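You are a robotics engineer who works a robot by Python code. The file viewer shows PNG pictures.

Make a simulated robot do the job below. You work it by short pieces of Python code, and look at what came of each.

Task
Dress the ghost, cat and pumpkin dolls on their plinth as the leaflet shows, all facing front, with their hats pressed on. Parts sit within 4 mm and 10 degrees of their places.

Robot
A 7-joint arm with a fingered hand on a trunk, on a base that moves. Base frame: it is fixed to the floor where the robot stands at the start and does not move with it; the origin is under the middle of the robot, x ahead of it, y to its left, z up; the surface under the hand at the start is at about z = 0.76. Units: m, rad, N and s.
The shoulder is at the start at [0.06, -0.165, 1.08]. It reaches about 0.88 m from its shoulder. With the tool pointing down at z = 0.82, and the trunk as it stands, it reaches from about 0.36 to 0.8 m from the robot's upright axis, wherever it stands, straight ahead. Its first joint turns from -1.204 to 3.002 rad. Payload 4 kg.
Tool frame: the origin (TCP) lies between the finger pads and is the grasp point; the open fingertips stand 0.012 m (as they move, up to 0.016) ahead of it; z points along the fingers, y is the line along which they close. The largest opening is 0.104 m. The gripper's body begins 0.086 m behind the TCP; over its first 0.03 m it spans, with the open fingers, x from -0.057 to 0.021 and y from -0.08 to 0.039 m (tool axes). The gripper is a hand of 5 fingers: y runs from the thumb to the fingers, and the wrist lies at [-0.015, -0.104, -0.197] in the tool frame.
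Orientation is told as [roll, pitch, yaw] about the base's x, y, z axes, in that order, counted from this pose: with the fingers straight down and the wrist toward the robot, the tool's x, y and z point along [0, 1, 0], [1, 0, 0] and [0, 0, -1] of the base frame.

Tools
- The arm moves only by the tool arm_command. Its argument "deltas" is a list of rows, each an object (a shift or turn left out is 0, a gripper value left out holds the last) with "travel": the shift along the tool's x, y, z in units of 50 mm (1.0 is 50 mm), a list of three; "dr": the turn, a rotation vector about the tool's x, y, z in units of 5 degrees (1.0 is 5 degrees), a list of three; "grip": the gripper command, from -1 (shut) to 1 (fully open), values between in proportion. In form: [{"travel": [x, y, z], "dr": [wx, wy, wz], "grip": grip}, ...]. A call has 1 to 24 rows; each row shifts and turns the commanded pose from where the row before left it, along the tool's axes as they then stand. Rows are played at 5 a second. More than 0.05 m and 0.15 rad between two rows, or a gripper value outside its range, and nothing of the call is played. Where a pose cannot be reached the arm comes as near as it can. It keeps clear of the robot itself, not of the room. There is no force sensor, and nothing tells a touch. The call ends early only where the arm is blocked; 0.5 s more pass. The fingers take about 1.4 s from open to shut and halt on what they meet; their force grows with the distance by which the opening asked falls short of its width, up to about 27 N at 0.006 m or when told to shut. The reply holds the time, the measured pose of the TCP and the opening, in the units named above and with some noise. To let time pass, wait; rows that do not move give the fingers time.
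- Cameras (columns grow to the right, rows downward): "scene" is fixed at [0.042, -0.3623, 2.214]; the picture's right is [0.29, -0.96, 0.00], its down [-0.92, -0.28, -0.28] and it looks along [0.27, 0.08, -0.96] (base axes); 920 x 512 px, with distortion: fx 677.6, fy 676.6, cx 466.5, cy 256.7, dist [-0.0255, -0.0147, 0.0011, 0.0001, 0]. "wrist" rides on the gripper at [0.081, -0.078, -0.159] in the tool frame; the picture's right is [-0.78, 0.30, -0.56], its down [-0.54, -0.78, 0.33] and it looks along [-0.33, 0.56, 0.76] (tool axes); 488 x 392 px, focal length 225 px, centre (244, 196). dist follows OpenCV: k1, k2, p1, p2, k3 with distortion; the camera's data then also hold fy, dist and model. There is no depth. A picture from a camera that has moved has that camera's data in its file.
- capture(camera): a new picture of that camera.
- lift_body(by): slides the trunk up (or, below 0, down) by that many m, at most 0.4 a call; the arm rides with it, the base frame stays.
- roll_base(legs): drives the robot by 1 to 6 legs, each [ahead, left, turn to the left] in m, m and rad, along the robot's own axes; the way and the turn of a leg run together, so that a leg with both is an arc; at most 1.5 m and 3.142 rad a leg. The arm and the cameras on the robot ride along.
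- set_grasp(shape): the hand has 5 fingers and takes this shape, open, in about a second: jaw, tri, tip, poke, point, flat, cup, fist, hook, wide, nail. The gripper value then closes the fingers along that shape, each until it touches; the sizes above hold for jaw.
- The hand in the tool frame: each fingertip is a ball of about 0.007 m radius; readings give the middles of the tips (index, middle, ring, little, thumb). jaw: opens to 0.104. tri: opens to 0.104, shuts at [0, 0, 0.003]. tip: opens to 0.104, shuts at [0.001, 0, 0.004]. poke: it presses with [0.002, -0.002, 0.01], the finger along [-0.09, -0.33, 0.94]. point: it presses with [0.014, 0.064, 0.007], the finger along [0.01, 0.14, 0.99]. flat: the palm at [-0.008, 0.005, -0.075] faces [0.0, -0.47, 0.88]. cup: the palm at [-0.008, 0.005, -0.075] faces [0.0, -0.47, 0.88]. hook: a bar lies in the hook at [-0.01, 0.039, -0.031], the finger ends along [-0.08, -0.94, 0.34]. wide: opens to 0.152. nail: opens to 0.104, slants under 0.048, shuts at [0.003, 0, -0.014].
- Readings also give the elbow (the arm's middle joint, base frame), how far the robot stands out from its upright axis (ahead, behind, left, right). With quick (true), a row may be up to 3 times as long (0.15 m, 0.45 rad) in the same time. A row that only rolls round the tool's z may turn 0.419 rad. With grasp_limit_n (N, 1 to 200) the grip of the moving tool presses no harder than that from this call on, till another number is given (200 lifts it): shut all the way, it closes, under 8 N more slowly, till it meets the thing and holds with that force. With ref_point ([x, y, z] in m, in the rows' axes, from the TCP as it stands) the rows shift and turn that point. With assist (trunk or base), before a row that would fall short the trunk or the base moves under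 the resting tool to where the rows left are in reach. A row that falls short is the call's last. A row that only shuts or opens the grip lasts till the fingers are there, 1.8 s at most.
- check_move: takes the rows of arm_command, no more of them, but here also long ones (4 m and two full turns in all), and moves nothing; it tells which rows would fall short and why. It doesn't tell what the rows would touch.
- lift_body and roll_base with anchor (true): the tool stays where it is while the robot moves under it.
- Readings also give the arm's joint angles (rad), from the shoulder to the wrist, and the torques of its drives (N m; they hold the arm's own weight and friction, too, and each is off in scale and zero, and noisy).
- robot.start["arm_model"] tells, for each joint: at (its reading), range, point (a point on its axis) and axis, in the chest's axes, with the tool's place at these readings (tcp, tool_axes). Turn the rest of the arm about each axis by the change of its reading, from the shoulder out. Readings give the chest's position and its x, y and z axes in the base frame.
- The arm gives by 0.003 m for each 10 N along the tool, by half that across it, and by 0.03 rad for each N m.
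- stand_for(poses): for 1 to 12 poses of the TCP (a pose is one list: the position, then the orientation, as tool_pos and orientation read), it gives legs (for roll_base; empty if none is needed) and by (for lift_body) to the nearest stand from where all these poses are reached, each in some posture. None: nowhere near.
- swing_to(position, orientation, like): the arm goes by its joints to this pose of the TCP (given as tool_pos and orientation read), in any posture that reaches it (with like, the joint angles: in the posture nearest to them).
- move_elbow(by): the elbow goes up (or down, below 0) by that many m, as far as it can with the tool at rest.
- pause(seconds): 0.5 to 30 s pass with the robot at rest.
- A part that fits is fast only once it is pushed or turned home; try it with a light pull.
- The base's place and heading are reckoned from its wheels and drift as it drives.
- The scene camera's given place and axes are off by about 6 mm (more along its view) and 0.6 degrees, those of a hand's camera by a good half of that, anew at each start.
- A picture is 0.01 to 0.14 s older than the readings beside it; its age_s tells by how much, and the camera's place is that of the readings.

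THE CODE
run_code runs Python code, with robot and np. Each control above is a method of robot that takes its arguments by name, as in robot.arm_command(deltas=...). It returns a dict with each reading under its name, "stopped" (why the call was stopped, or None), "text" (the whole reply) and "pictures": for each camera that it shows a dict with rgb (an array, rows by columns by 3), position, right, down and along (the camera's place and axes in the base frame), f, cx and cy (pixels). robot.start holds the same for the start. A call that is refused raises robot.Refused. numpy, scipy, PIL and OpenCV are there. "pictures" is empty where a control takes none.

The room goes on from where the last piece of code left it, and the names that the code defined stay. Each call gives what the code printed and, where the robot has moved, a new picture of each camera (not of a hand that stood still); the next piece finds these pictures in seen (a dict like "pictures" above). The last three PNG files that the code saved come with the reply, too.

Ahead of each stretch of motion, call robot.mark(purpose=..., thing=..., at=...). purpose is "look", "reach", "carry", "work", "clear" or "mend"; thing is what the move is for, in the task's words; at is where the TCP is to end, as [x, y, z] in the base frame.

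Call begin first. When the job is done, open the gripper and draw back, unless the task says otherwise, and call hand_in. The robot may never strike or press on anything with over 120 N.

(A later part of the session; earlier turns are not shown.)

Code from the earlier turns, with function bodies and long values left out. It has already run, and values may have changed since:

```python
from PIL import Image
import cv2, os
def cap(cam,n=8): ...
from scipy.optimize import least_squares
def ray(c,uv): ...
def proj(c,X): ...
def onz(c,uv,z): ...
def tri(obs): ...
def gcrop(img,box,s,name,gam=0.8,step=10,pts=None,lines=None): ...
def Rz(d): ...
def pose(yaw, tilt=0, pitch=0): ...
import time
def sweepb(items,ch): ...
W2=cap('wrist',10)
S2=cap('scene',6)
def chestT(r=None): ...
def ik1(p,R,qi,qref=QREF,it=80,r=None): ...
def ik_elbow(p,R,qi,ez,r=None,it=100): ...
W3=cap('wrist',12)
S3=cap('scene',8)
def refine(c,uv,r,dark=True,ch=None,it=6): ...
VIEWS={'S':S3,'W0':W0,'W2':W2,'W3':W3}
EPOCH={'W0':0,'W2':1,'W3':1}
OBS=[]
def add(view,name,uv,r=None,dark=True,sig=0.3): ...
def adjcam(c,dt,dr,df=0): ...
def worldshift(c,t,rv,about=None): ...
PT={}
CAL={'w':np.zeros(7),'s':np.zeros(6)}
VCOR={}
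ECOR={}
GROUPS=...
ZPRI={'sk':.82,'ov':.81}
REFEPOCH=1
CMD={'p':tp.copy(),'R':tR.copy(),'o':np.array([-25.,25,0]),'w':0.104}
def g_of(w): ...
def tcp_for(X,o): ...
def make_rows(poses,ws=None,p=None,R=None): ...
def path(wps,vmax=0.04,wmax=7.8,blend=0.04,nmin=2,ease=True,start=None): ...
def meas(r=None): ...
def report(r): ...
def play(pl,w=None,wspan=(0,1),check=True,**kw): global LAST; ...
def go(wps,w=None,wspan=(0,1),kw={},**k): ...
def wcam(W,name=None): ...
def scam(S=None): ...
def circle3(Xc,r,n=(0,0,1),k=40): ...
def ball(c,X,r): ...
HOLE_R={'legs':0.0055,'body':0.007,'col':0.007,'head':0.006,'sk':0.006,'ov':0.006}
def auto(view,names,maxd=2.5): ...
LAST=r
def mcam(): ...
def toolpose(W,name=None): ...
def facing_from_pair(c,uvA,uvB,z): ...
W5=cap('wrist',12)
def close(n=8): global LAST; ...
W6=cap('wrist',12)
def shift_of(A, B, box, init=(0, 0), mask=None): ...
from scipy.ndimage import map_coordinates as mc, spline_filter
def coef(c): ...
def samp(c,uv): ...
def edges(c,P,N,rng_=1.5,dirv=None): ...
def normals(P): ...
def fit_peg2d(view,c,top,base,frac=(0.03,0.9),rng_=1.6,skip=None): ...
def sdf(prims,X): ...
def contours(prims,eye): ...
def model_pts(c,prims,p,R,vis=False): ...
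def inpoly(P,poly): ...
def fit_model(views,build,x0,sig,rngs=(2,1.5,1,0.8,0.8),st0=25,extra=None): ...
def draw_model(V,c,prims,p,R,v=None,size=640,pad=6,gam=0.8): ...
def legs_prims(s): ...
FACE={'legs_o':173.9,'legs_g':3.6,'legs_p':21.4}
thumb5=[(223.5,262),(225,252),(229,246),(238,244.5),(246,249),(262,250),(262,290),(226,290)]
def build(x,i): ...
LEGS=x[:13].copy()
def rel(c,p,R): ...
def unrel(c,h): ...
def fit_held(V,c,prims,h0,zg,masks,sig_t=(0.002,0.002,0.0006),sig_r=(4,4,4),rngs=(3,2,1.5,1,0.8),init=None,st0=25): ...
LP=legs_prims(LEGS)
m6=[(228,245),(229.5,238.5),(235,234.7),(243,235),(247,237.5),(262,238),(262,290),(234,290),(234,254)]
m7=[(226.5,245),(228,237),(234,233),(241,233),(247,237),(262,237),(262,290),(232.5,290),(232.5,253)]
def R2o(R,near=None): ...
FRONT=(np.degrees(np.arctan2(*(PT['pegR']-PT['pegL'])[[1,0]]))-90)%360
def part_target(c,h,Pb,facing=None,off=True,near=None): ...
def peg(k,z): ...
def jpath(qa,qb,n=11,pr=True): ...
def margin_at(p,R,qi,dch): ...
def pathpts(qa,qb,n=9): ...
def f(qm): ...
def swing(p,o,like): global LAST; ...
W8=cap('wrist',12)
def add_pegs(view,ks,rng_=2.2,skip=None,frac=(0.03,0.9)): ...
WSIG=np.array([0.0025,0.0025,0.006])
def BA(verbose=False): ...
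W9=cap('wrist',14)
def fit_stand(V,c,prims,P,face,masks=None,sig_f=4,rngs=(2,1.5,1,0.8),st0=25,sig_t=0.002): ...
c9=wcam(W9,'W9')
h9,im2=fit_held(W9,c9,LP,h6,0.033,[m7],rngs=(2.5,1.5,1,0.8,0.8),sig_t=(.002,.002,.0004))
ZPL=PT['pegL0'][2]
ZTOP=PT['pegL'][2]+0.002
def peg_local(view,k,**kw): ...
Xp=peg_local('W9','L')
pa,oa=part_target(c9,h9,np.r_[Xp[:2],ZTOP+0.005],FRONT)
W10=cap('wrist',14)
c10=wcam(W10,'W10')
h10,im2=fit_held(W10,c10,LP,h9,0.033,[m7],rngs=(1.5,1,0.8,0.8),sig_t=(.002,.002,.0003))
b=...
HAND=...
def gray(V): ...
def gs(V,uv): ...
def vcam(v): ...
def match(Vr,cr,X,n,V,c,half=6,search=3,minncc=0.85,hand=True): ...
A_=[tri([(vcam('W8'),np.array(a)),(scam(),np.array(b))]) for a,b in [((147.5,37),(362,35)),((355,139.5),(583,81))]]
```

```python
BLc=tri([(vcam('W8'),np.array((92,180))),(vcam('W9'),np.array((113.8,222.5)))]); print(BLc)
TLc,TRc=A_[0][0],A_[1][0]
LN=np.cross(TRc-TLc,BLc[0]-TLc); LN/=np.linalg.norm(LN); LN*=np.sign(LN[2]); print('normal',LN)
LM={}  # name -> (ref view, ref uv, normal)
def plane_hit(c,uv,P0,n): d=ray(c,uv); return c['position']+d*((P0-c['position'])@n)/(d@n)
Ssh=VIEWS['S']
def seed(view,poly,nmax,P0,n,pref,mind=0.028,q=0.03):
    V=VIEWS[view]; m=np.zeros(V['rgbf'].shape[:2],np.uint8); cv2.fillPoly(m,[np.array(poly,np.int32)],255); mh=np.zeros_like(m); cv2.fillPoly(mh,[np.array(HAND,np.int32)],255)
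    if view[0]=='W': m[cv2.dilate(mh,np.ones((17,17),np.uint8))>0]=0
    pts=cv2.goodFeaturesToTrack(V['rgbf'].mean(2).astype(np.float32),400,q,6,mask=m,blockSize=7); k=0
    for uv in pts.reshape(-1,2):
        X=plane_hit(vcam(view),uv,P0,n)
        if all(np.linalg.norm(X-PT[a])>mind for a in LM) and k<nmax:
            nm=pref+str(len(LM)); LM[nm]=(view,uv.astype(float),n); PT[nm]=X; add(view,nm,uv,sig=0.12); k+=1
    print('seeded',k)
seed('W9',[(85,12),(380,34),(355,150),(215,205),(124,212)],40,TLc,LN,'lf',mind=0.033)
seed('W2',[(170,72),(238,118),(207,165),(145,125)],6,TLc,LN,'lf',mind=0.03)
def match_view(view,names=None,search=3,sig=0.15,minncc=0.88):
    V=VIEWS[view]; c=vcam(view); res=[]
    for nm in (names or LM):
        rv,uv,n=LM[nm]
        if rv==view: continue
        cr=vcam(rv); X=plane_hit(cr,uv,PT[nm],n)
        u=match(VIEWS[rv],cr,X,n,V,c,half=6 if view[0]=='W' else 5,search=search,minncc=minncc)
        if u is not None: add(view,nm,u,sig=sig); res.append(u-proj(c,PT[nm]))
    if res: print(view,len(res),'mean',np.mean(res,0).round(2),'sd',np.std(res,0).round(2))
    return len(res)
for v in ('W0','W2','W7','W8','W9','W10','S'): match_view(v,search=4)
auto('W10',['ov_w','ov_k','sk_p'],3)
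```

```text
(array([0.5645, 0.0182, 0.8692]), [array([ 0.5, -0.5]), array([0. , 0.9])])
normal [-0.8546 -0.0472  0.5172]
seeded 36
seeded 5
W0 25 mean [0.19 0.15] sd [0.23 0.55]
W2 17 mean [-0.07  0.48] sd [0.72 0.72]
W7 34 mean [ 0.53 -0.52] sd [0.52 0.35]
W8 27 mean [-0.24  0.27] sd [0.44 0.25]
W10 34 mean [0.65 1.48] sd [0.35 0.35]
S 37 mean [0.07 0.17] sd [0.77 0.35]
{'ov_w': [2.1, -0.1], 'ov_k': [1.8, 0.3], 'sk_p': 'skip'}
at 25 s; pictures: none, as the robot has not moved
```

```python
VS=np.array([0.0008]*3+[0.002]*3)
def BA(verbose=False,iters=5):
    names=sorted({o[1] for o in OBS}); wv=sorted({o[0] for o in OBS if o[0][0]=='W'}); eps=sorted({EPOCH[v] for v in wv}-{REFEPOCH})
    for n in names:
        if n not in PT:
            ob=[o for o in OBS if o[1]==n][0]; PT[n]=onz(vcam(ob[0]),ob[2],0.8)
    ni={n:i for i,n in enumerate(names)}; kv=13; ke=kv+6*len(wv); kp=ke+3*len(eps)
    x=np.r_[CAL['w'],CAL['s'],np.concatenate([VCOR.get(v,np.zeros(6)) for v in wv]),np.concatenate([ECOR.get(e,np.zeros(3)) for e in eps]+[[]]),np.concatenate([PT[n] for n in names])]; N=len(x)
    byv={}
    for o in OBS: byv.setdefault(o[0],[]).append(o)
    base={v:{k:VIEWS[v][k] for k in ('position','right','down','along','f','cx','cy','fy','dist') if k in VIEWS[v]} for v in byv}
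    def cols(v):
        if v[0]=='S': return list(range(7,13))
        i=wv.index(v); c=list(range(7))+list(range(kv+6*i,kv+6*i+6))
        if EPOCH[v] in eps: j=eps.index(EPOCH[v]); c+=list(range(ke+3*j,ke+3*j+3))
        return c
    def cam1(v,y):
        if v[0]=='S': return adjcam(base[v],y[:3],y[3:])
        c=worldshift(adjcam(base[v],y[:3],y[3:6],y[6]),y[7:10],y[10:13])
        if len(y)>13: c=worldshift(c,[y[13],y[14],0],[0,0,y[15]],about=[0,-.1,0])
        return c
    for it in range(iters):
        H=np.zeros((N,N)); g=np.zeros(N); cost=0; X=x[kp:].reshape(-1,3); bad=[]
        for v,L in byv.items():
            idx=np.array([ni[o[1]] for o in L]); UV=np.array([o[2] for o in L]); SG=np.array([o[3] for o in L])[:,None]
            cs=cols(v); y=x[cs]; c=cam1(v,y); p0=proj(c,X[idx]); r=(p0-UV)/SG; nr=np.linalg.norm(r,axis=1); w=1/np.sqrt(np.sqrt(1+(nr/2)**2))
            bad+=[(v,L[i][1],(p0[i]-UV[i]).round(1).tolist()) for i in np.where(nr>3.5)[0]]
            J=np.zeros((len(L),2,N))
            for k,ci in enumerate(cs):
                y2=y.copy(); y2[k]+=1e-6; J[:,:,ci]=(proj(cam1(v,y2),X[idx])-p0)/1e-6
            for k in range(3):
                J[np.arange(len(L)),:,kp+3*idx+k]=(proj(c,X[idx]+np.eye(3)[k]*1e-6)-p0)/1e-6
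            J=(J*(w[:,None]/SG)[:,:,None]).reshape(-1,N); r=(r*w[:,None]).ravel(); H+=J.T@J; g+=J.T@r; cost+=r@r
        def lin(ix,co,val,sg):
            nonlocal cost
            ix=np.array(ix); co=np.array(co,float)/sg; r=co@x[ix]-val/sg; H[np.ix_(ix,ix)]+=np.outer(co,co); g[ix]+=co*r; cost+=r*r
        for i,s in enumerate(np.r_[WSIG,[.005]*3,.0007,.007,.007,.012,[.01]*3,np.tile(VS,len(wv)),np.tile([.005,.005,.01],len(eps))]): lin([i],[1],0,s)
        P=lambda n,k:kp+3*ni[n]+k
        for gr in GROUPS:
            gr=[n for n in gr if n in ni]
            for n in gr[1:]: lin([P(n,2),P(gr[0],2)],[1,-1],0,0.0002)
        for k in (0,1):
            for p in 'LMR': lin([P('peg'+p,k),P('peg'+p+'0',k)],[1,-1],0,0.0002)
            lin([P('pegL',k),P('pegR',k),P('pegM',k)],[1,1,-2],0,0.0001)
        d=(X[ni['pegL']]-X[ni['pegR']])[:2]; d/=np.linalg.norm(d); lin([P('pegL',0),P('pegL',1),P('pegR',0),P('pegR',1)],[*d,*-d],0.22,0.0003)
        for n in names: lin([P(n,2)],[1],ZPRI.get(n[:2],0.85),0.3)
        lf=[n for n in names if n.startswith('lf')]
        if len(lf)>5:
            Y=X[[ni[n] for n in lf]]; nn=np.linalg.svd(Y-Y.mean(0))[2][2]; dd=Y.mean(0)@nn
            # planarity with a free plane: project the residuals off the plane's three modes
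            B=np.linalg.svd(Y-Y.mean(0))[2][:2]; M=np.c_[np.ones(len(Y)),(Y-Y.mean(0))@B.T]; Pm=np.eye(len(Y))-M@np.linalg.pinv(M)
            J=np.zeros((len(Y),N))
            for i,n in enumerate(lf): J[i,P(n,0):P(n,0)+3]=nn
            J=Pm@J/0.0001; r=Pm@(Y@nn-dd)/0.0001; H+=J.T@J; g+=J.T@r; cost+=r@r
        x=x-np.linalg.solve(H+1e-3*np.eye(N),g)
    sd=np.sqrt(np.diag(np.linalg.inv(H)))
    CAL['w']=x[:7].copy(); CAL['s']=x[7:13].copy()
    for i,v in enumerate(wv): VCOR[v]=x[kv+6*i:kv+6*i+6].copy()
    for j,e in enumerate(eps): ECOR[e]=x[ke+3*j:ke+3*j+3].copy()
    for n in names: PT[n]=x[kp+3*ni[n]:kp+3*ni[n]+3].copy()
    print('cost',round(cost,1),'obs',2*len(OBS),'params',N,'wrist',(x[:7]*1e3).round(1),'+-',(sd[:7]*1e3).round(1))
    if bad: print('large',bad)
    if verbose:
        for n in names:
            if n not in LM: print('%-11s'%n,PT[n],(sd[kp+3*ni[n]:kp+3*ni[n]+3]*1e3).round(1))
        for v in wv: print(v,(VCOR[v]*1e3).round(1))
t=time.time(); BA(); print(time.time()-t)
Y=np.array([PT[n] for n in LM]); LN=np.linalg.svd(Y-Y.mean(0))[2][2]; LN*=np.sign(LN[2]); print(LN)
for n in LM: LM[n]=(LM[n][0],LM[n][1],LN)
for v in ('W0','W2','W7','W8','W9','W10','S'): match_view(v,search=1)
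auto('W10',['ov_w','ov_k','sk_p'],3)
BA(True)
```

```text
cost 212.3 obs 680 params 292 wrist [-2.   4.4 -7.8  2.1 -2.9  1.7  0. ] +- [1.2 1.1 2.  1.5 1.4 1.6 0.7]
large [('S', 'lf34', [-2.8, -0.8]), ('S', 'lf35', [-3.0, -0.8])]
0.20549321174621582
[-0.8649 -0.0453  0.4999]
W0 25 mean [ 0.   -0.01] sd [0.06 0.05]
W2 17 mean [0.02 0.01] sd [0.05 0.06]
W7 34 mean [0.   0.01] sd [0.04 0.06]
W8 27 mean [ 0.01 -0.01] sd [0.06 0.09]
W10 34 mean [0.   0.01] sd [0.04 0.07]
S 37 mean [-0.02 -0.01] sd [0.08 0.08]
{'ov_w': [1.0, 0.1], 'ov_k': [0.8, 0.2], 'sk_p': [1.4, -0.1]}
cost 129.2 obs 684 params 292 wrist [-2.   4.4 -7.7  2.1 -2.9  1.8  0. ] +- [1.2 1.1 2.  1.5 1.4 1.6 0.7]
body_g      [ 0.472  -0.5583  0.7941] [1.3 1.1 2. ]
body_k      [ 0.688  -0.5542  0.7941] [1.5 1.1 2. ]
body_w      [ 0.6732 -0.4536  0.7941] [1.4 1.1 2. ]
col_o       [ 0.5296 -0.6141  0.7795] [1.4 1.2 2.1]
col_p       [ 0.5132 -0.4642  0.7795] [1.4 1.1 2.1]
col_t       [ 0.5977 -0.5633  0.7795] [1.5 1.1 2.1]
hat_g       [ 0.4278 -0.6592  0.8097] [1.3 1.3 2.1]
hat_k       [ 0.5648 -0.4328  0.8097] [1.4 1.1 2.1]
hat_o       [ 0.7635 -0.5687  0.8098] [1.7 1.2 2.1]
head_cat    [ 0.4207 -0.4618  0.8001] [1.3 1.1 2.1]
head_ghost  [ 0.748  -0.4244  0.8002] [1.6 1.1 2.1]
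head_pump   [ 0.7615 -0.6137  0.7999] [1.7 1.2 2.2]
legs_g      [ 0.5863 -0.6421  0.8163] [1.4 1.1 2. ]
legs_o      [ 0.4692 -0.6474  0.8163] [1.3 1.2 2. ]
legs_p      [ 0.6091 -0.4721  0.8163] [1.4 1.1 2. ]
ov_k        [0.6021 0.0904 0.8017] [1.7 1.2 2.3]
ov_w        [0.5072 0.0854 0.8017] [1.6 1.2 2.3]
ov_y        [0.5044 0.2106 0.8017] [1.8 1.5 2.3]
pegL        [ 0.4728 -0.0877  0.9245] [1.4 1.  2. ]
pegL0       [ 0.4729 -0.0877  0.7861] [1.4 1.1 2.4]
pegM        [ 0.4543 -0.1961  0.9245] [1.3 1.  2. ]
pegM0       [ 0.4543 -0.1961  0.7861] [1.3 1.1 2.4]
pegR        [ 0.4358 -0.3045  0.9244] [1.3 1.  2. ]
pegR0       [ 0.4358 -0.3045  0.7861] [1.3 1.1 2.4]
plBL        [ 0.5351 -0.0387  0.7861] [1.7 1.3 2.4]
plBR        [ 0.4781 -0.371   0.7861] [1.5 1.3 2.4]
plFL        [ 0.4295 -0.0207  0.7861] [1.6 1.3 2.4]
plFR        [ 0.3729 -0.3527  0.7861] [1.5 1.4 2.4]
sk_g        [0.4064 0.1896 0.8105] [1.8 1.6 3. ]
sk_o        [0.596  0.1995 0.8105] [2.  1.7 3. ]
sk_p        [0.4304 0.1117 0.8105] [1.6 1.5 3. ]
trayNL      [ 0.3809 -0.4215  0.7683] [1.4 1.3 2.5]
trayNR      [ 0.3938 -0.6778  0.7683] [1.5 1.5 2.5]
W0 [-0.   0.  -0.4  0.5  0.6 -0. ]
W10 [ 0.   0.9  1.1 -0.2 -0.  -0.6]
W2 [-0.1 -0.7  0.4  1.9 -0.1 -0. ]
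W3 [-0.1  0.   0.2  0.9 -0.1 -0. ]
W4 [0.4 0.3 0.3 0.3 1.1 1.3]
W5 [-0.3  0.2 -0.4 -0.5 -0.   0.2]
W7 [ 1.6 -0.7 -1.2 -1.7  0.1 -0.1]
W8 [-0.1 -0.3  0.3  0.5  0.  -0. ]
W9 [-1.4  0.3 -0.4 -1.  -0.5 -0.9]
at 25 s; pictures: none, as the robot has not moved
```

```python
def auto(view,names,maxd=2.5):
    c=vcam(view); out={}
    for n in names:
        uv=proj(c,PT[n]); k=n.split('_')[0]; depth=(PT[n]-c['position'])@c['along']
        if depth<0.05 or not(8<uv[0]<480 and 8<uv[1]<384): continue
        if k=='hat': u2=refine(VIEWS[view],uv,0.0058*225/depth,False)
        else: u2=refine(VIEWS[view],uv,HOLE_R[k]*225/depth*0.85,True)
        if np.linalg.norm(u2-uv)<maxd: add(view,n,u2,sig=0.6 if k in('col','hat') else 0.2); out[n]=(u2-uv).round(1).tolist()
        else: out[n]='skip'
    print(out)
def peg_check(V,c,k,frac=(0.03,0.9),masks=()):
    top,base=PT['peg'+k],PT['peg'+k+'0']; ts=np.linspace(*frac,40); Xs=top+(base-top)*ts[:,None]
    side=np.cross(base-top,top-c['position']); side/=np.linalg.norm(side); off=[]
    for sg in (1,-1):
        P=proj(c,Xs+sg*side*0.0031); N=P-proj(c,Xs); s=np.linalg.norm(N,axis=1); Nn=normals(P); Nn*=np.sign((Nn*N).sum(1))[:,None]
        E,st=edges(V,P,Nn,1.5,dirv=(-0.8,-0.3,0.3)); d=((E-P)*Nn).sum(1)/(N*Nn).sum(1)*3.1*sg; d[st<12]=np.nan
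        for m in masks: d[inpoly(P,m)]=np.nan
        off.append(d)
    d=(off[0]+off[1])/2; print('peg',k,'seen offset along',side.round(2),'mm:',np.nanmedian(d[:20]).round(2),np.nanmedian(d[20:]).round(2),'n',np.isfinite(d).sum())
ZTRAY=PT['legs_o'][2]-0.045; ZPL=PT['pegL0'][2]; ZTOP=PT['pegL'][2]+0.002
FRONT=(np.degrees(np.arctan2(*(PT['pegR']-PT['pegL'])[[1,0]]))-90)%360
c5=vcam('W5'); p_,f_,_=fit_stand(W5,c5,LP,PT['legs_o']-[0,0,LEGS[0]],FACE['legs_o'],[thumb5]); h5=rel(c5,p_,Rz(f_))
h6,im1=fit_held(W6,c5,LP,h5,0.033,[m6])
c10=vcam('W10')
h10,im2=fit_held(W10,c10,LP,h6,0.033,[m7],rngs=(2.5,1.5,1,0.8,0.8),sig_t=(.002,.002,.0004))
print(PT['pegL'],FRONT); peg_check(W10,c10,'L',(0.25,0.92))
pp,RR=toolpose(W10,'W10'); print('tool-cmd',(pp-CMD['p'])*1e3)
```

```text
standing at [ 0.4692 -0.6473  0.7715] shift [-0.02  0.11] facing 175.5 res 0.12
held shift mm [ 2.14 -1.32  0.13] rot deg [0.72 2.13 2.61] sd [0.22 0.13 0.52] [0.3  0.37 0.52] res 0.18
  axis [ 0.0375 -0.0118  0.9992] facing 178.1 bottom [ 0.4701 -0.6482  0.7716]
held shift mm [0.25 0.25 0.03] rot deg [ 2.23  0.25 -0.87] sd [0.18 0.13 0.36] [0.24 0.28 0.54] res 0.2
  axis [-0.0076  0.0031  1.    ] facing 170.2 bottom [ 0.4718 -0.0873  0.9306]
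[ 0.4728 -0.0877  0.9245] 170.30847234458875
peg L seen offset along [-0.6 -0.8 -0. ] mm: 0.06 0.17 n 37
tool-cmd [-1.5776  1.0778 -1.1033]
at 25 s; pictures: none, as the robot has not moved
```

```python
pa,oa=part_target(c10,h10,peg('L',ZTOP+0.002),FRONT); print(pa-CMD['p'],oa-CMD['o'])
r=play([(pa,oa),(pa+[0,0,-0.003],oa),(pa+[0,0,-0.006],oa),(pa+[0,0,-0.009],oa)])
```

```text
[ 0.0012 -0.0004 -0.0022] [-0.0968 -0.0667  0.5087]
t 26.1 stopped None pos [ 0.4744 -0.0884  0.9534] err mm [-0.1  1.1  0.2] rot err mrad [ 5. -3. -2.] w 0.0097 
  q [1.731, 0.517, -1.773, 2.321, 0.82, -1.656, 2.513] elbow [0.3718, -0.4153, 1.1815] tq [17.75, -0.63, 6.32, -0.28, -1.0, -0.5, 0.07] tips [0.0023, 0.01, 0.004] [0.0022, -0.0133, 0.0033] trunk [-0.628, 0.282]
at 26 s; pictures: scene, wrist
```

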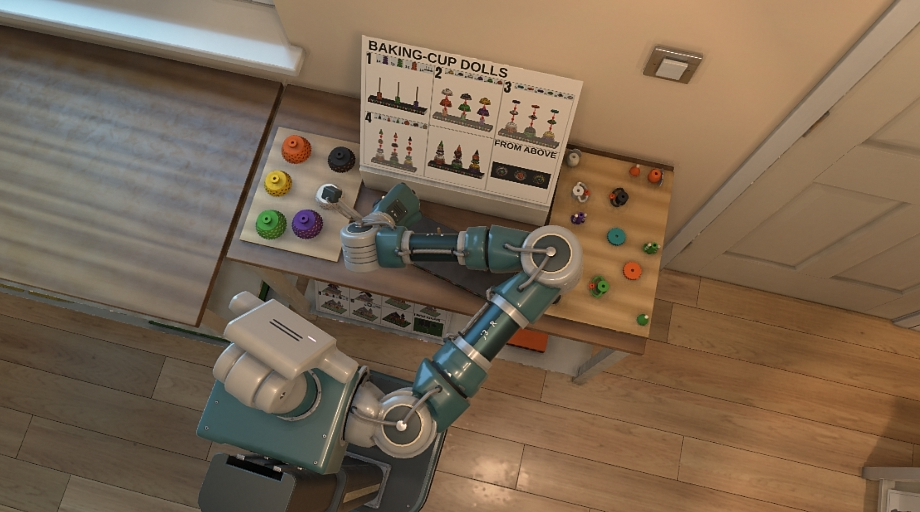

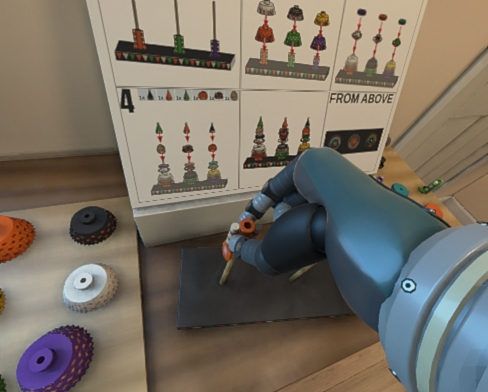

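```python
NV=[10]
def locate(V,names=None,search=4,prior=None,extra=(),verbose=True):
    """camera of picture V fixed by the landmarks; returns camera, correction"""
    c0=wcam(V)
    if CUREP in ECOR and CUREP!=REFEPOCH: e=ECOR[CUREP]; c0=worldshift(c0,[e[0],e[1],0],[0,0,e[2]],about=[0,-.1,0])
    x=np.zeros(6); c=c0
    for srch in (search,1):
        X=[];U=[];S=[]
        for nm in (names or LM):
            rv,uv,n=LM[nm]; cr=RC.setdefault(rv,vcam(rv)); P=plane_hit(cr,uv,PT[nm],n)
            u=match(VIEWS[rv],cr,P,n,V,c,search=srch,minncc=0.88)
            if u is not None: X.append(PT[nm]);U.append(u);S.append(0.12)
        for P,u,s in extra: X.append(P);U.append(u);S.append(s)
        if len(X)<3: print('too few landmarks',len(X)); return c0,np.zeros(6)
        X=np.array(X);U=np.array(U);S=np.array(S)[:,None]
        f=lambda y:np.r_[((proj(worldshift(c0,y[:3]*1e-3,y[3:]*1e-3),X)-U)/S).ravel(),y*1e-3/(VS if prior is None else prior)]
        s=least_squares(f,x,loss='soft_l1',f_scale=1.5); x=s.x; c=worldshift(c0,x[:3]*1e-3,x[3:]*1e-3)
    if verbose: print('located by',len(X),'corr',x.round(1),'res px',np.median(np.abs(proj(c,X)-U)).round(3))
    return c,x*1e-3
RC={}; CUREP=1
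W=cap('wrist',12); c,_=locate(W)
h11,im=fit_held(W,c,LP,h10,0.033,[m7],rngs=(2.5,1.5,1,0.8,0.8),sig_t=(.002,.002,.001))
print(PT['pegL']); peg_check(W,c,'L',(0.25,0.92))
b=gcrop(W['rgbf'],(180,205,290,315),640/110,None,lines=[proj(c,circle3(PT['pegL0'],.003))])
Image.fromarray(np.hstack([im,cv2.resize(b,(640,640))])).save('a.png')
```

```text
located by 34 corr [ 0.1  0.1 -0.4 -1.9  0.3  0.5] res px 0.03
held shift mm [ 0.08 -0.04 -0.15] rot deg [ 0.32 -0.23  0.22] sd [0.31 0.22 0.69] [0.27 0.31 0.55] res 0.2
  axis [-0.0079 -0.0119  0.9999] facing 170.4 bottom [ 0.4727 -0.0869  0.9199]
[ 0.4728 -0.0877  0.9245]
peg L seen offset along [-0.6 -0.8 -0. ] mm: -0.0 0.13 n 33
at 26 s; pictures: a.png
```

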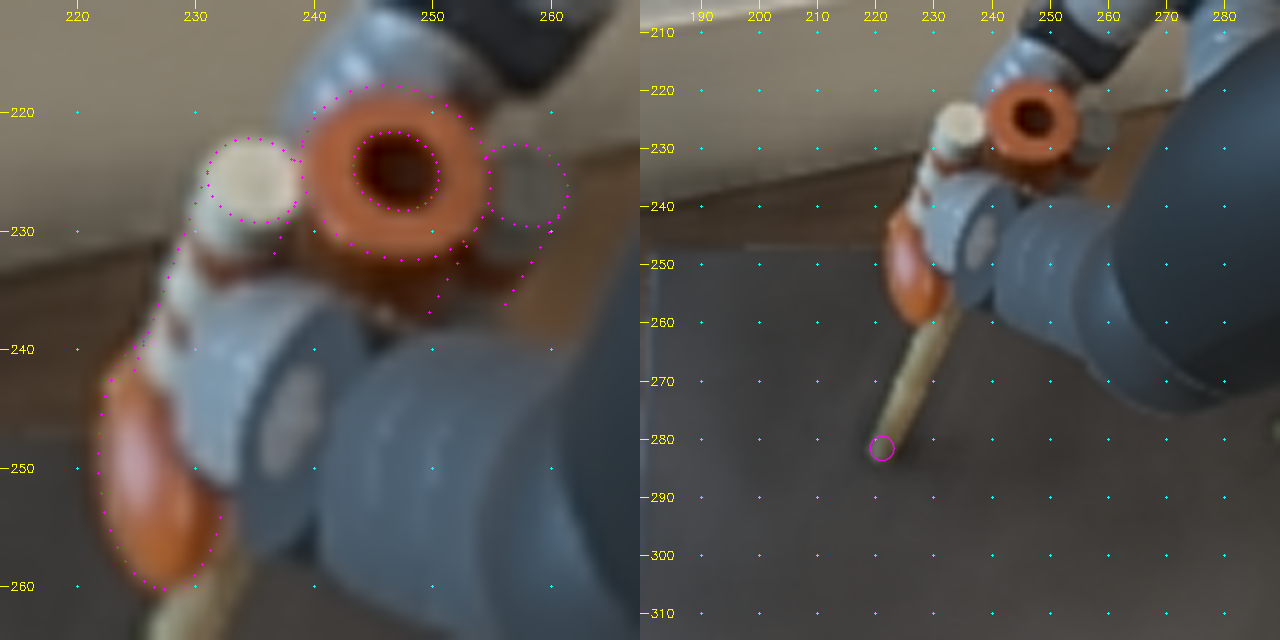

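```python
pb,ob=part_target(c,h11,peg('L',0.86),FRONT); print(pb-CMD['p'],ob-CMD['o'])
p0=CMD['p'].copy()
r=go([(np.r_[pb[:2],p0[2]-0.015],ob),(pb,ob)],vmax=0.011,blend=0.005)
```

```text
[ 0.0004 -0.0004 -0.0599] [-0.1282 -0.8179  0.0479]
t 27.8 stopped None pos [ 0.4747 -0.0886  0.8938] err mm [-0.2  1.3  0.5] rot err mrad [-4.  4.  2.] w 0.0096 
  q [1.623, 0.492, -1.881, 2.278, 0.672, -1.627, 2.55] elbow [0.3759, -0.4096, 1.1445] tq [18.26, -0.21, 6.09, 0.08, -1.04, -0.76, 0.01] tips [0.0023, 0.01, 0.004] [0.0022, -0.0133, 0.0033] trunk [-0.628, 0.282]
at 28 s; pictures: scene, wrist
```

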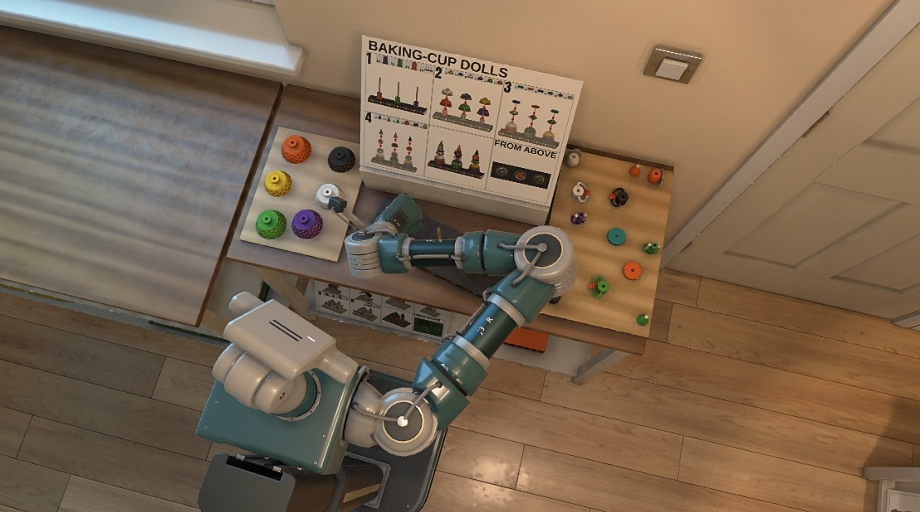

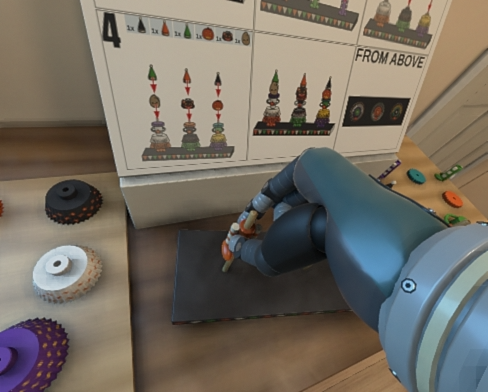

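```python
W=cap('wrist',12); c,_=locate(W)
h12,im=fit_held(W,c,LP,h11,0.033,[m7+[]],rngs=(2.5,1.5,1,0.8,0.8),sig_t=(.002,.002,.001))
print(PT['pegL']); peg_check(W,c,'L',(0.6,0.95)); peg_check(W,c,'L',(0.01,0.12))
S=cap('scene',4); print('plinth in scene',shift_of(S3,S,(490,275,515,305)))
b=gcrop(W['rgbf'],(150,160,330,340),640/180,None,step=20,lines=[proj(c,circle3(PT['pegL0'],.003)),proj(c,[PT[k] for k in ('plBR','plBL','plFL','plFR')])])
Image.fromarray(np.hstack([im,cv2.resize(b,(640,640))])).save('a.png')
```

```text
located by 24 corr [-0.7 -0.2 -0.6 -0.3  0.8  0.5] res px 0.049
held shift mm [-0.57  0.37  0.43] rot deg [ 0.37 -1.03 -0.74] sd [0.35 0.26 0.81] [0.27 0.31 0.64] res 0.11
  axis [-0.0104  0.0014  0.9999] facing 169.7 bottom [ 0.4734 -0.0879  0.8603]
[ 0.4728 -0.0877  0.9245]
code51:20: RuntimeWarning: All-NaN slice encountered
  d=(off[0]+off[1])/2; print('peg',k,'seen offset along',side.round(2),'mm:',np.nanmedian(d[:20]).round(2),np.nanmedian(d[20:]).round(2),'n',np.isfinite(d).sum())
peg L seen offset along [-0.64 -0.77 -0.  ] mm: nan -0.0 n 18
peg L seen offset along [-0.64 -0.77 -0.  ] mm: 0.12 0.12 n 33
plinth in scene (array([-3.65,  1.69]), 12.6)
at 28 s; pictures: a.png
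```

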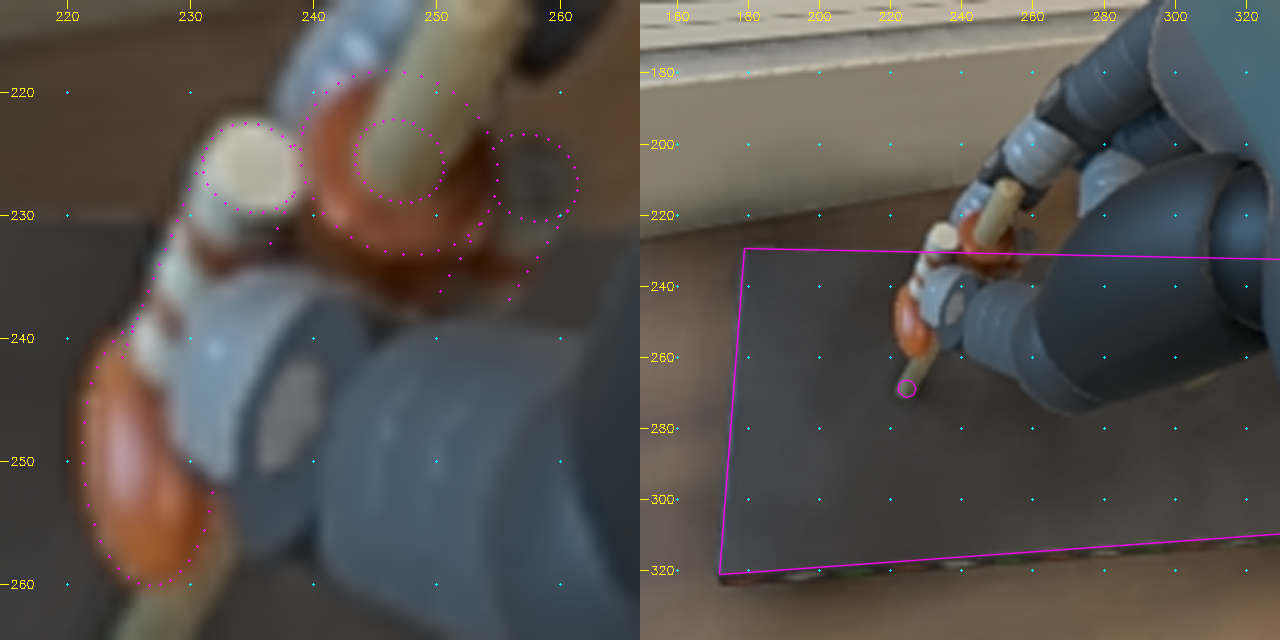

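```python
pb=CMD['p']+[-0.0003,0.0001,ZPL+0.0012-0.8603]
r=go([(pb,CMD['o'])],vmax=0.014)
```

```text
t 29.6 stopped None pos [ 0.4749 -0.0886  0.8228] err mm [0.3 1.2 2.5] rot err mrad [-4.  4.  2.] w 0.0096 
  q [1.491, 0.459, -2.004, 2.197, 0.482, -1.576, 2.616] elbow [0.3797, -0.4008, 1.1058] tq [18.3, 0.16, 5.83, 2.77, -0.63, -1.01, -0.03] tips [0.0023, 0.01, 0.004] [0.0012, -0.0142, 0.0032] trunk [-0.628, 0.282]
at 30 s; pictures: scene, wrist
```

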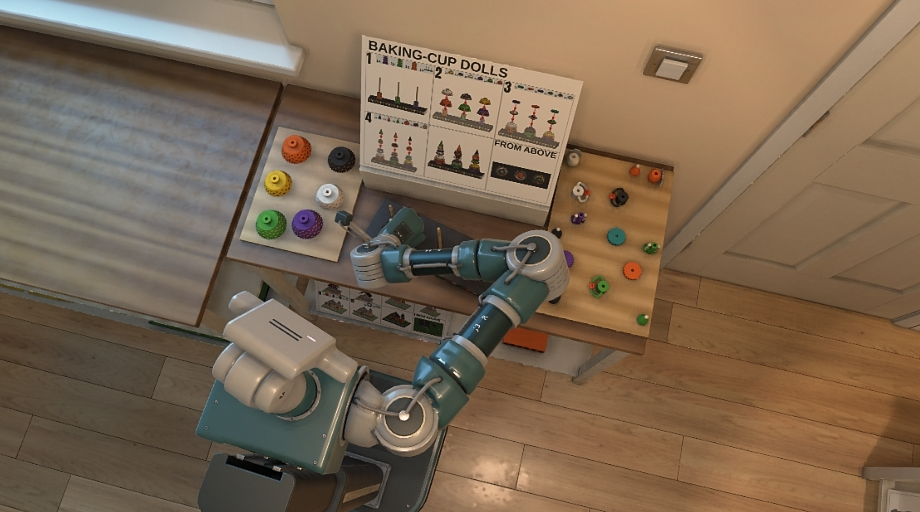

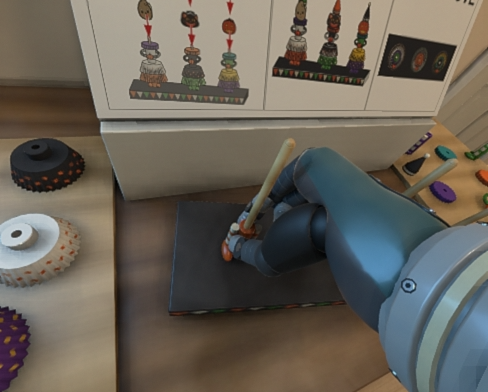

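```python
W=cap('wrist',12); c,_=locate(W)
pegmask=[(243,226),(252,200),(264,200),(252,229),(247,230)]
h13,im=fit_held(W,c,LP,h12,0.033,[m7,pegmask],rngs=(2.5,1.5,1,0.8,0.8),sig_t=(.002,.002,.001))
print(PT['pegL'],ZPL); peg_check(W,c,'L',(0.01,0.5))
b=gcrop(W['rgbf'],(130,130,350,350),640/220,None,step=20,lines=[proj(c,circle3(PT['pegL'],.003)),proj(c,[PT[k] for k in ('plBR','plBL','plFL','plFR')])])
Image.fromarray(np.hstack([im,cv2.resize(b,(640,640))])).save('a.png')
```

```text
located by 12 corr [-0.7  1.1 -0.2 -1.4  1.6 -0.6] res px 0.071
held shift mm [-1.    0.76  2.04] rot deg [-0.6  -0.35 -0.11] sd [0.46 0.35 1.15] [0.3  0.35 0.69] res 0.17
  axis [-0.0155  0.0117  0.9998] facing 169.5 bottom [ 0.4723 -0.0875  0.7909]
[ 0.4728 -0.0877  0.9245] 0.7861391716941785
peg L seen offset along [-0.64 -0.77 -0.  ] mm: 0.09 -0.0 n 29
at 30 s; pictures: a.png
```

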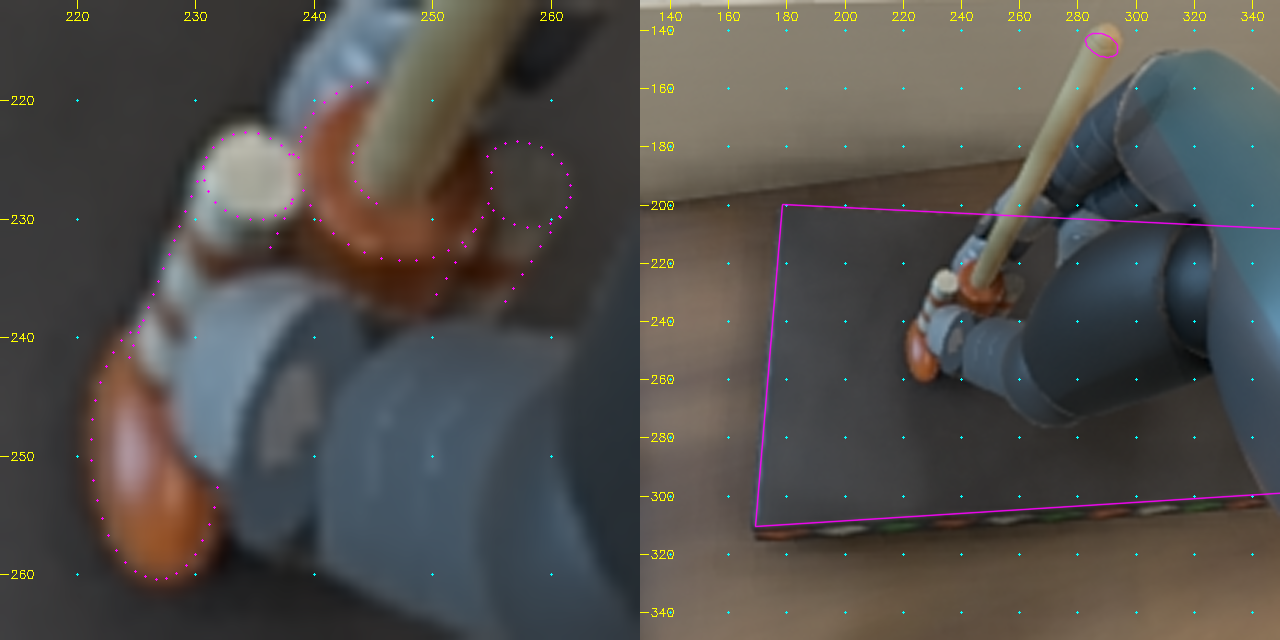

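```python
ZPL=0.7892
def seg(a,b,ra,rb,n): return [(np.array(a)+(np.array(b)-np.array(a))*t,ra+(rb-ra)*t) for t in np.linspace(0,1,n)]
def hand_spheres(w):
    h=w/2+0.007; S=[]
    ix=[(0.001,h,0.0035),(0.003,0.016+0.72*h,-0.016),(0.005,0.028+0.42*h,-0.042),(0.008,0.024,-0.088)]
    th=[(0.0005,-h,0.003),(0.001,-0.008-0.85*h,-0.022),(0.002,-0.02-0.5*h,-0.058),(0,-0.035,-0.095)]
    S+=[(*s,'itip') for s in seg(ix[0],ix[1],.007,.008,3)]+[(*s,'index') for s in seg(ix[1],ix[2],.009,.009,3)[1:]+seg(ix[2],ix[3],.010,.012,4)]
    S+=[(*s,'ttip') for s in seg(th[0],th[1],.008,.010,3)]+[(*s,'thumb') for s in seg(th[1],th[2],.010,.014,4)[1:]+seg(th[2],th[3],.016,.023,3)]
    for x,dz in ((-0.010,0),(-0.026,-0.007),(-0.041,-0.012)):
        S+=[(*s,'curl') for s in seg((x,-0.005,-0.047+dz),(x,0.003,-0.028+dz),.008,.009,2)+seg((x,0.003,-0.028+dz),(x,0.03,-0.04+dz),.009,.01,3)[1:]+seg((x,0.03,-0.04+dz),(x-0.002,0.024,-0.088),.01,.012,3)[1:]]
    for x in (0.003,-0.018,-0.039):
        S+=[(*s,'palm') for s in seg((x,0.018,-0.094),(x*0.8-0.003,-0.058,-0.142),.018,.024,6)]
    S+=[(*s,'wrist') for s in seg((-0.015,-0.078,-0.163),(-0.015,-0.104,-0.197),.04,.05,3)]
    S+=[(np.array([0.087,-0.088,-0.172]),.024,'cam')]+[(*s,'cam') for s in seg((0.075,-0.092,-0.178),(0.02,-0.085,-0.172),.012,.012,5)]
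    return np.array([s[0] for s in S]),np.array([s[1] for s in S]),[s[2] for s in S]
def overlay_hand(S,p,R,w,size=640,half=65):
    c=scam(S); P,r,_=hand_spheres(w); X=P@R.T+p; ce=proj(c,X.mean(0)).astype(int)
    return cv2.resize(gcrop(S['rgbf'],(ce[0]-half,ce[1]-half,ce[0]+half,ce[1]+half),size/2/half,None,step=0,lines=[ball(c,x,q) for x,q in zip(X,r)][::2]),(size,size))
Sn=cap('scene',3)
a=overlay_hand(S2,*toolpose(W2,'W2'),0.098); b=overlay_hand(S3,*toolpose(W3,'W3'),0.098); 
m=mcam(); P,r_,_=hand_spheres(0.0096)
d=gcrop(W['rgbf'],(190,110,488,392),640/298,None,step=0,lines=[ball(m,x,q) for x,q in zip(P,r_) if (x-m['position'])@m['along']>0.05][::2])
e=overlay_hand(Sn,CMD['p'],CMD['R'],0.0096)
Image.fromarray(np.vstack([np.hstack([a,b]),np.hstack([e,cv2.resize(d,(640,640))])])).save('a.png')
for a_,b_ in [(('W8',(251.5,306.3)),('W9',None)),]: pass
print('box FR bottom',tri([(vcam('W8'),np.array((251.5,306.5))),(vcam('W2'),np.array((184.5,200.5))),(vcam('W3'),np.array((66.3,207.6)))]))
print('box FR top',tri([(vcam('W8'),np.array((268.8,287.5))),(vcam('W2'),np.array((202,184.5))),(vcam('W3'),np.array((23.5,164)))]))
print('box BR top',tri([(vcam('W3'),np.array((64,59))),(scam(),np.array((568.5,128)))]))
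print('box FL',tri([(vcam('W8'),np.array((90.5,185.5))),(vcam('W9'),np.array((115,231)))]),tri([(vcam('W7'),np.array((131.5,242.3))),(vcam('W9'),np.array((128,256)))]))
print('wall',onz(vcam('W3'),(170,113),0.77),onz(scam(),(674,166),0.765))
```

```text
box FR bottom (array([ 0.5802, -0.4   ,  0.7598]), [array([-0.5,  0.5]), array([ 0.3, -0.2]), array([ 0. , -0.5])])
box FR top (array([ 0.5802, -0.4002,  0.8589]), [array([-0.7,  0.4]), array([ 0.6, -0.3]), array([ 0. , -0.2])])
box BR top (array([ 0.7775, -0.3953,  0.8694]), [array([-0.3,  0.2]), array([ 0.2, -0.1])])
box FL (array([0.5584, 0.0186, 0.8554]), [array([ 0.1, -0.1]), array([-0. ,  0.1])]) (array([0.5534, 0.0156, 0.7733]), [array([0.1, 0.4]), array([-0.1, -0.4])])
wall [ 0.7919 -0.54    0.77  ] [ 0.8093 -0.6573  0.765 ]
at 30 s; pictures: a.png
```

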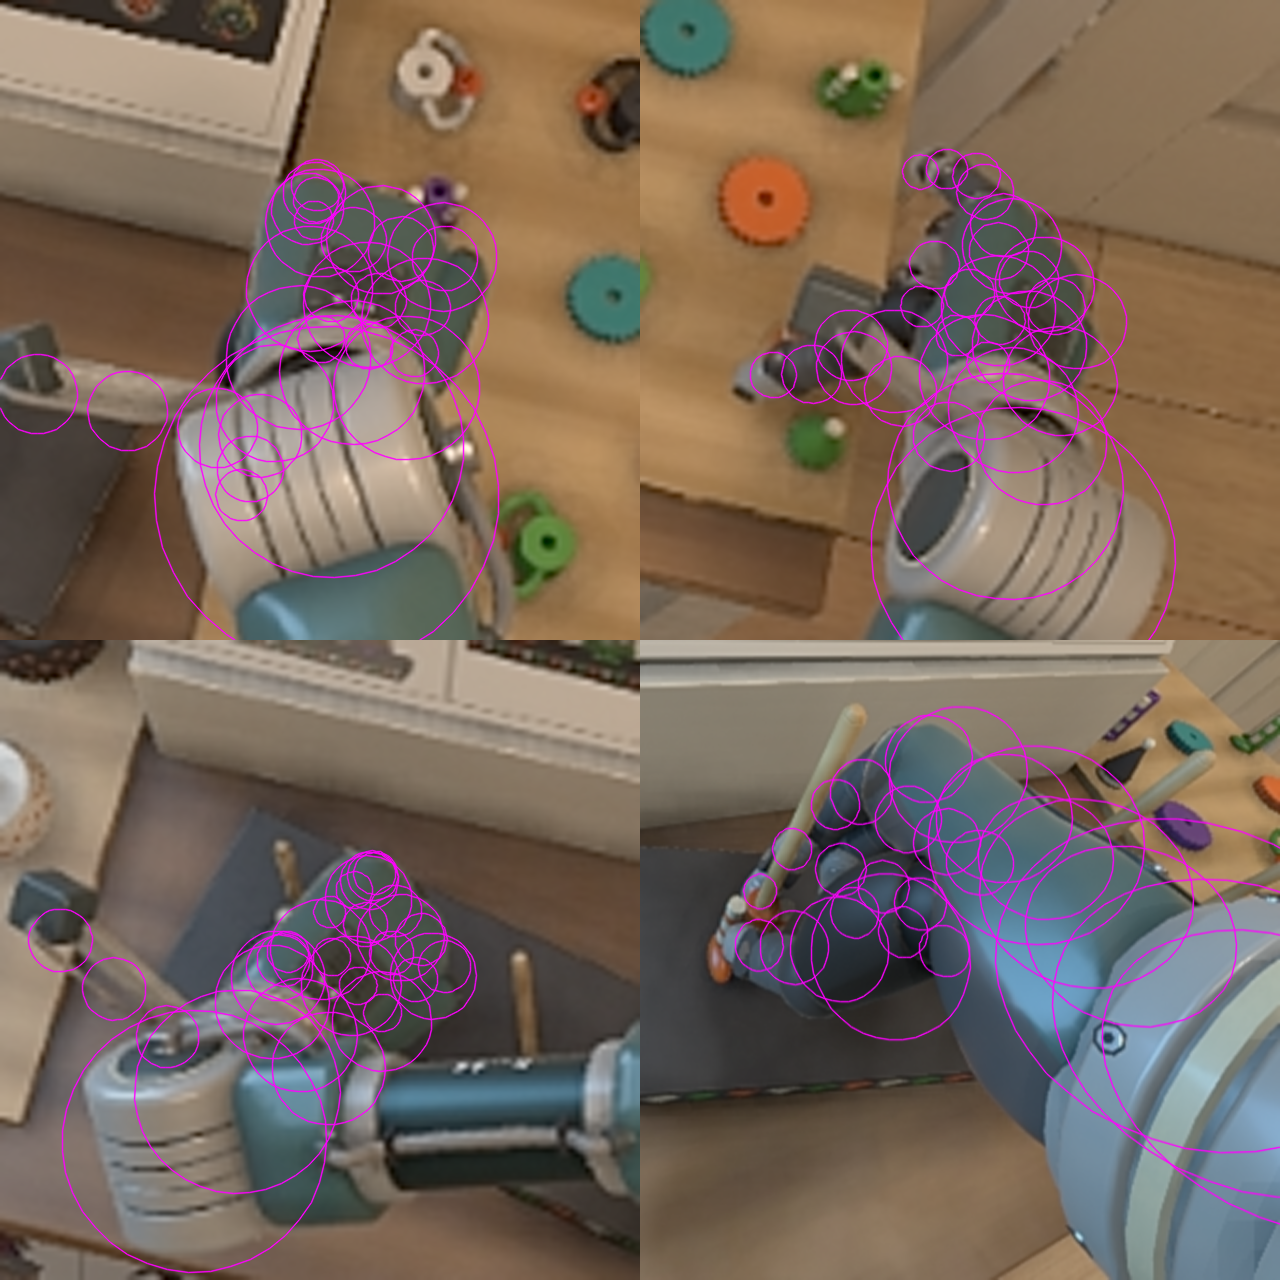

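```python
_hs=hand_spheres
def hand_spheres(w):
    P,r,l=_hs(w); i=l.index('cam'); P[i]=[0.083,-0.082,-0.166]; r[i]=0.021; return P,r,l
def sd_box(X,ce,half,R):
    q=np.abs((X-ce)@R)-half; return np.linalg.norm(np.clip(q,0,None),axis=-1)+np.minimum(q.max(-1),0)
def sd_cyl(X,xy,z0,z1,r):
    q=np.stack([np.hypot(X[...,0]-xy[0],X[...,1]-xy[1])-r,np.maximum(z0-X[...,2],X[...,2]-z1)],-1); return np.linalg.norm(np.clip(q,0,None),axis=-1)+np.minimum(q.max(-1),0)
RBX=Rz(3.1)
RAD={'legs':0.014,'body':0.027,'col':0.021,'head':0.024,'hat':0.012,'sk':0.034,'ov':0.031}
ONTRAY=[n for n in PT if n.split('_')[0] in RAD and n!='legs_o']
STACK={'L':[(0.789,0.834,0.014)],'M':[],'R':[]}
def env(X,skip=()):
    D={'table':X[...,2]-0.771,'wall':-((X-[0.809,-0.657,0])@RBX[:,0])}
    D['box']=sd_box(X,np.array([0.5686,-0.191,0.81])+RBX[:,0]*0.1,[0.1,0.21,0.055],RBX)
    up=np.cross(RBX[:,1],LN); up*=np.sign(up[2]); D['leaflet']=sd_box(X,(TLc+TRc)/2-up*0.15-LN*0.002+[0,-0.001,0],[0.003,0.212,0.15],np.c_[LN,RBX[:,1],up])
    D['plinth']=sd_box(X,np.r_[PT['pegM'][:2],0.775],[0.054,0.169,0.015],Rz(FRONT))
    for k in 'LMR':
        D['peg'+k]=sd_cyl(X,PT['peg'+k],0.78,0.928,0.003)
        if STACK[k]: D['doll'+k]=np.min([sd_cyl(X,PT['peg'+k],*s) for s in STACK[k]],0)
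    for n in ONTRAY:
        k=n.split('_')[0]
        if k=='hat': D[n]=np.minimum(sd_cyl(X,PT[n],0.77,0.785,0.012),sd_cyl(X,PT[n],0.77,PT[n][2]+0.004,0.006))
        elif k in('sk','ov'): D[n]=np.minimum(np.minimum(sd_cyl(X,PT[n],0.76,PT[n][2]-0.008,0.024),sd_cyl(X,PT[n],0.76,0.78,RAD[k])),sd_cyl(X,PT[n],0.76,PT[n][2],0.01))
        else: D[n]=sd_cyl(X,PT[n],0.76,PT[n][2]+(0.005 if k=='head' else 0),RAD[k])
    return {k:v for k,v in D.items() if k not in skip}
def clear(pl,w=0.03,skip=(),held=None,thr=0.02,tips=True,quiet=False):
    P,r,l=hand_spheres(w); l=list(l)
    if not tips: m=np.array([a not in('itip','ttip') for a in l]); P,r=P[m],r[m]; l=[a for a,b in zip(l,m) if b]
    if held is not None: P=np.vstack([P,[h[0] for h in held]]); r=np.r_[r,[h[1] for h in held]]; l+=['held']*len(held)
    X=np.array([P@pose(*o).T+p for p,o in pl]); out=[]
    for k,d in env(X,skip).items():
        d=d-r; i,j=np.unravel_index(d.argmin(),d.shape)
        if d[i,j]<thr: out.append((round(d[i,j]*1e3),k,l[j],int(i)))
    out.sort()
    if not quiet: print('clearance mm:',out)
    return out
def armsim(pl,q=None,qref=None,r=None):
    q=np.array(LAST['joint angles'] if q is None else q); out=[]
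    for p,o in pl:
        q,e,el=ik1(p,pose(*o),q,qref=q.copy() if qref is None else qref,it=20,r=r); out.append((q,e,el))
    return out
G=np.array([0.0005,0.0008,0.0035])
clear([(CMD['p'],CMD['o'])],0.01,skip=('dollL',),thr=0.04)
for y in (70,80,90):
    o=(y,25,0); print(y,end=' '); clear([(tcp_for(peg('M',ZPL+0.034),o),o)],0.045,thr=0.035)
o=(-85,25,0); clear([(tcp_for(PT['legs_g']-[0,0,0.011],o),o)],0.045,skip=('legs_g',),thr=0.03)
o=(-67.6,25,0); clear([(tcp_for(PT['legs_p']-[0,0,0.011],o),o)],0.045,skip=('legs_p',),thr=0.03)
o=(80,25,0); clear([(tcp_for(peg('R',ZPL+0.034),o),o)],0.045,thr=0.035)
```

```text
clearance mm: [(-2, 'pegL', 'ttip', 0), (17, 'pegM', 'palm', 0), (19, 'plinth', 'ttip', 0), (38, 'table', 'ttip', 0)]
70 clearance mm: [(11, 'pegM', 'curl', 0), (26, 'plinth', 'ttip', 0), (28, 'box', 'curl', 0)]
80 clearance mm: [(11, 'pegM', 'curl', 0), (26, 'plinth', 'ttip', 0), (28, 'box', 'curl', 0)]
90 clearance mm: [(11, 'pegM', 'curl', 0), (26, 'plinth', 'ttip', 0), (29, 'box', 'palm', 0)]
clearance mm: [(27, 'table', 'ttip', 0)]
clearance mm: [(14, 'hat_k', 'ttip', 0), (27, 'table', 'ttip', 0)]
clearance mm: [(11, 'pegR', 'curl', 0), (26, 'plinth', 'ttip', 0)]
at 30 s; pictures: none, as the robot has not moved
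```

```python
def release(w):
    global LAST
    r=robot.arm_command(deltas=[{'grip':g_of(w)}]); LAST=r; CMD['w']=w; report(r); return r
def chk(pl):
    t=[]
    rows=make_rows([(p,pose(*o)) for p,o in pl])
    if len(rows)>24:
        k=int(np.ceil(len(pl)/24)); sub=pl[::-1][::k][::-1]; rows=make_rows([(p,pose(*o)) for p,o in sub])
    t=robot.check_move(deltas=rows)['text'].split('\n')[0]; print(len(pl),'rows:',t); return t.startswith('every')
p0=CMD['p'].copy(); o0=CMD['o'].copy(); og=(-85,25,0)
pg=tcp_for(PT['legs_g']+[0,0,0.024],og)
pl=path([(p0+[0,0,0.16],o0),(np.array([0.50,-0.40,0.975]),(-50,25,0)),(pg+[-0.01,0.02,0.07],(-82,25,0)),(pg,og)],blend=0.04,vmax=0.045)
ok=chk(pl); cl=clear(pl,0.044,skip=('legs_g',))
if ok and cl[0][0]>3:
    robot.mark(purpose='clear',thing='orange legs',at=(p0+[0,0,0.14]).tolist())
    release(0.034)
    robot.mark(purpose='reach',thing='green legs',at=(pg-[0,0,0.035]).tolist())
    play(pl,w=0.046,wspan=(0.2,0.6))
```

```text
19 rows: every row is in reach
clearance mm: [(5, 'dollL', 'ttip', 0), (10, 'pegL', 'curl', 0), (17, 'pegM', 'palm', 0)]
t 31.2 stopped None pos [ 0.4746 -0.0894  0.822 ] err mm [0.  0.4 1.7] rot err mrad [-4.  4.  2.] w 0.0336 
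  q [1.492, 0.459, -2.004, 2.197, 0.483, -1.576, 2.616] elbow [0.3797, -0.4008, 1.1058] tq [18.22, -0.51, 6.14, 2.6, -0.88, -0.55, 0.02] tips [0.0011, 0.0238, 0.0038] [-0.0003, -0.025, 0.003] trunk [-0.628, 0.282]
t 35.5 stopped None pos [ 0.5838 -0.6418  0.8435] err mm [-0.5 -0.4  0.3] rot err mrad [-1.  5.  1.] w 0.0448 
  q [1.56, 1.297, -1.909, 1.525, 0.756, -1.07, 2.215] elbow [0.1778, -0.587, 1.1272] tq [15.38, 0.13, 7.74, 0.01, -0.85, -0.08, -0.04] tips [0.0001, 0.0297, 0.0038] [-0.0003, -0.0303, 0.0029] trunk [-0.628, 0.282]
at 35 s; pictures: scene, wrist
```

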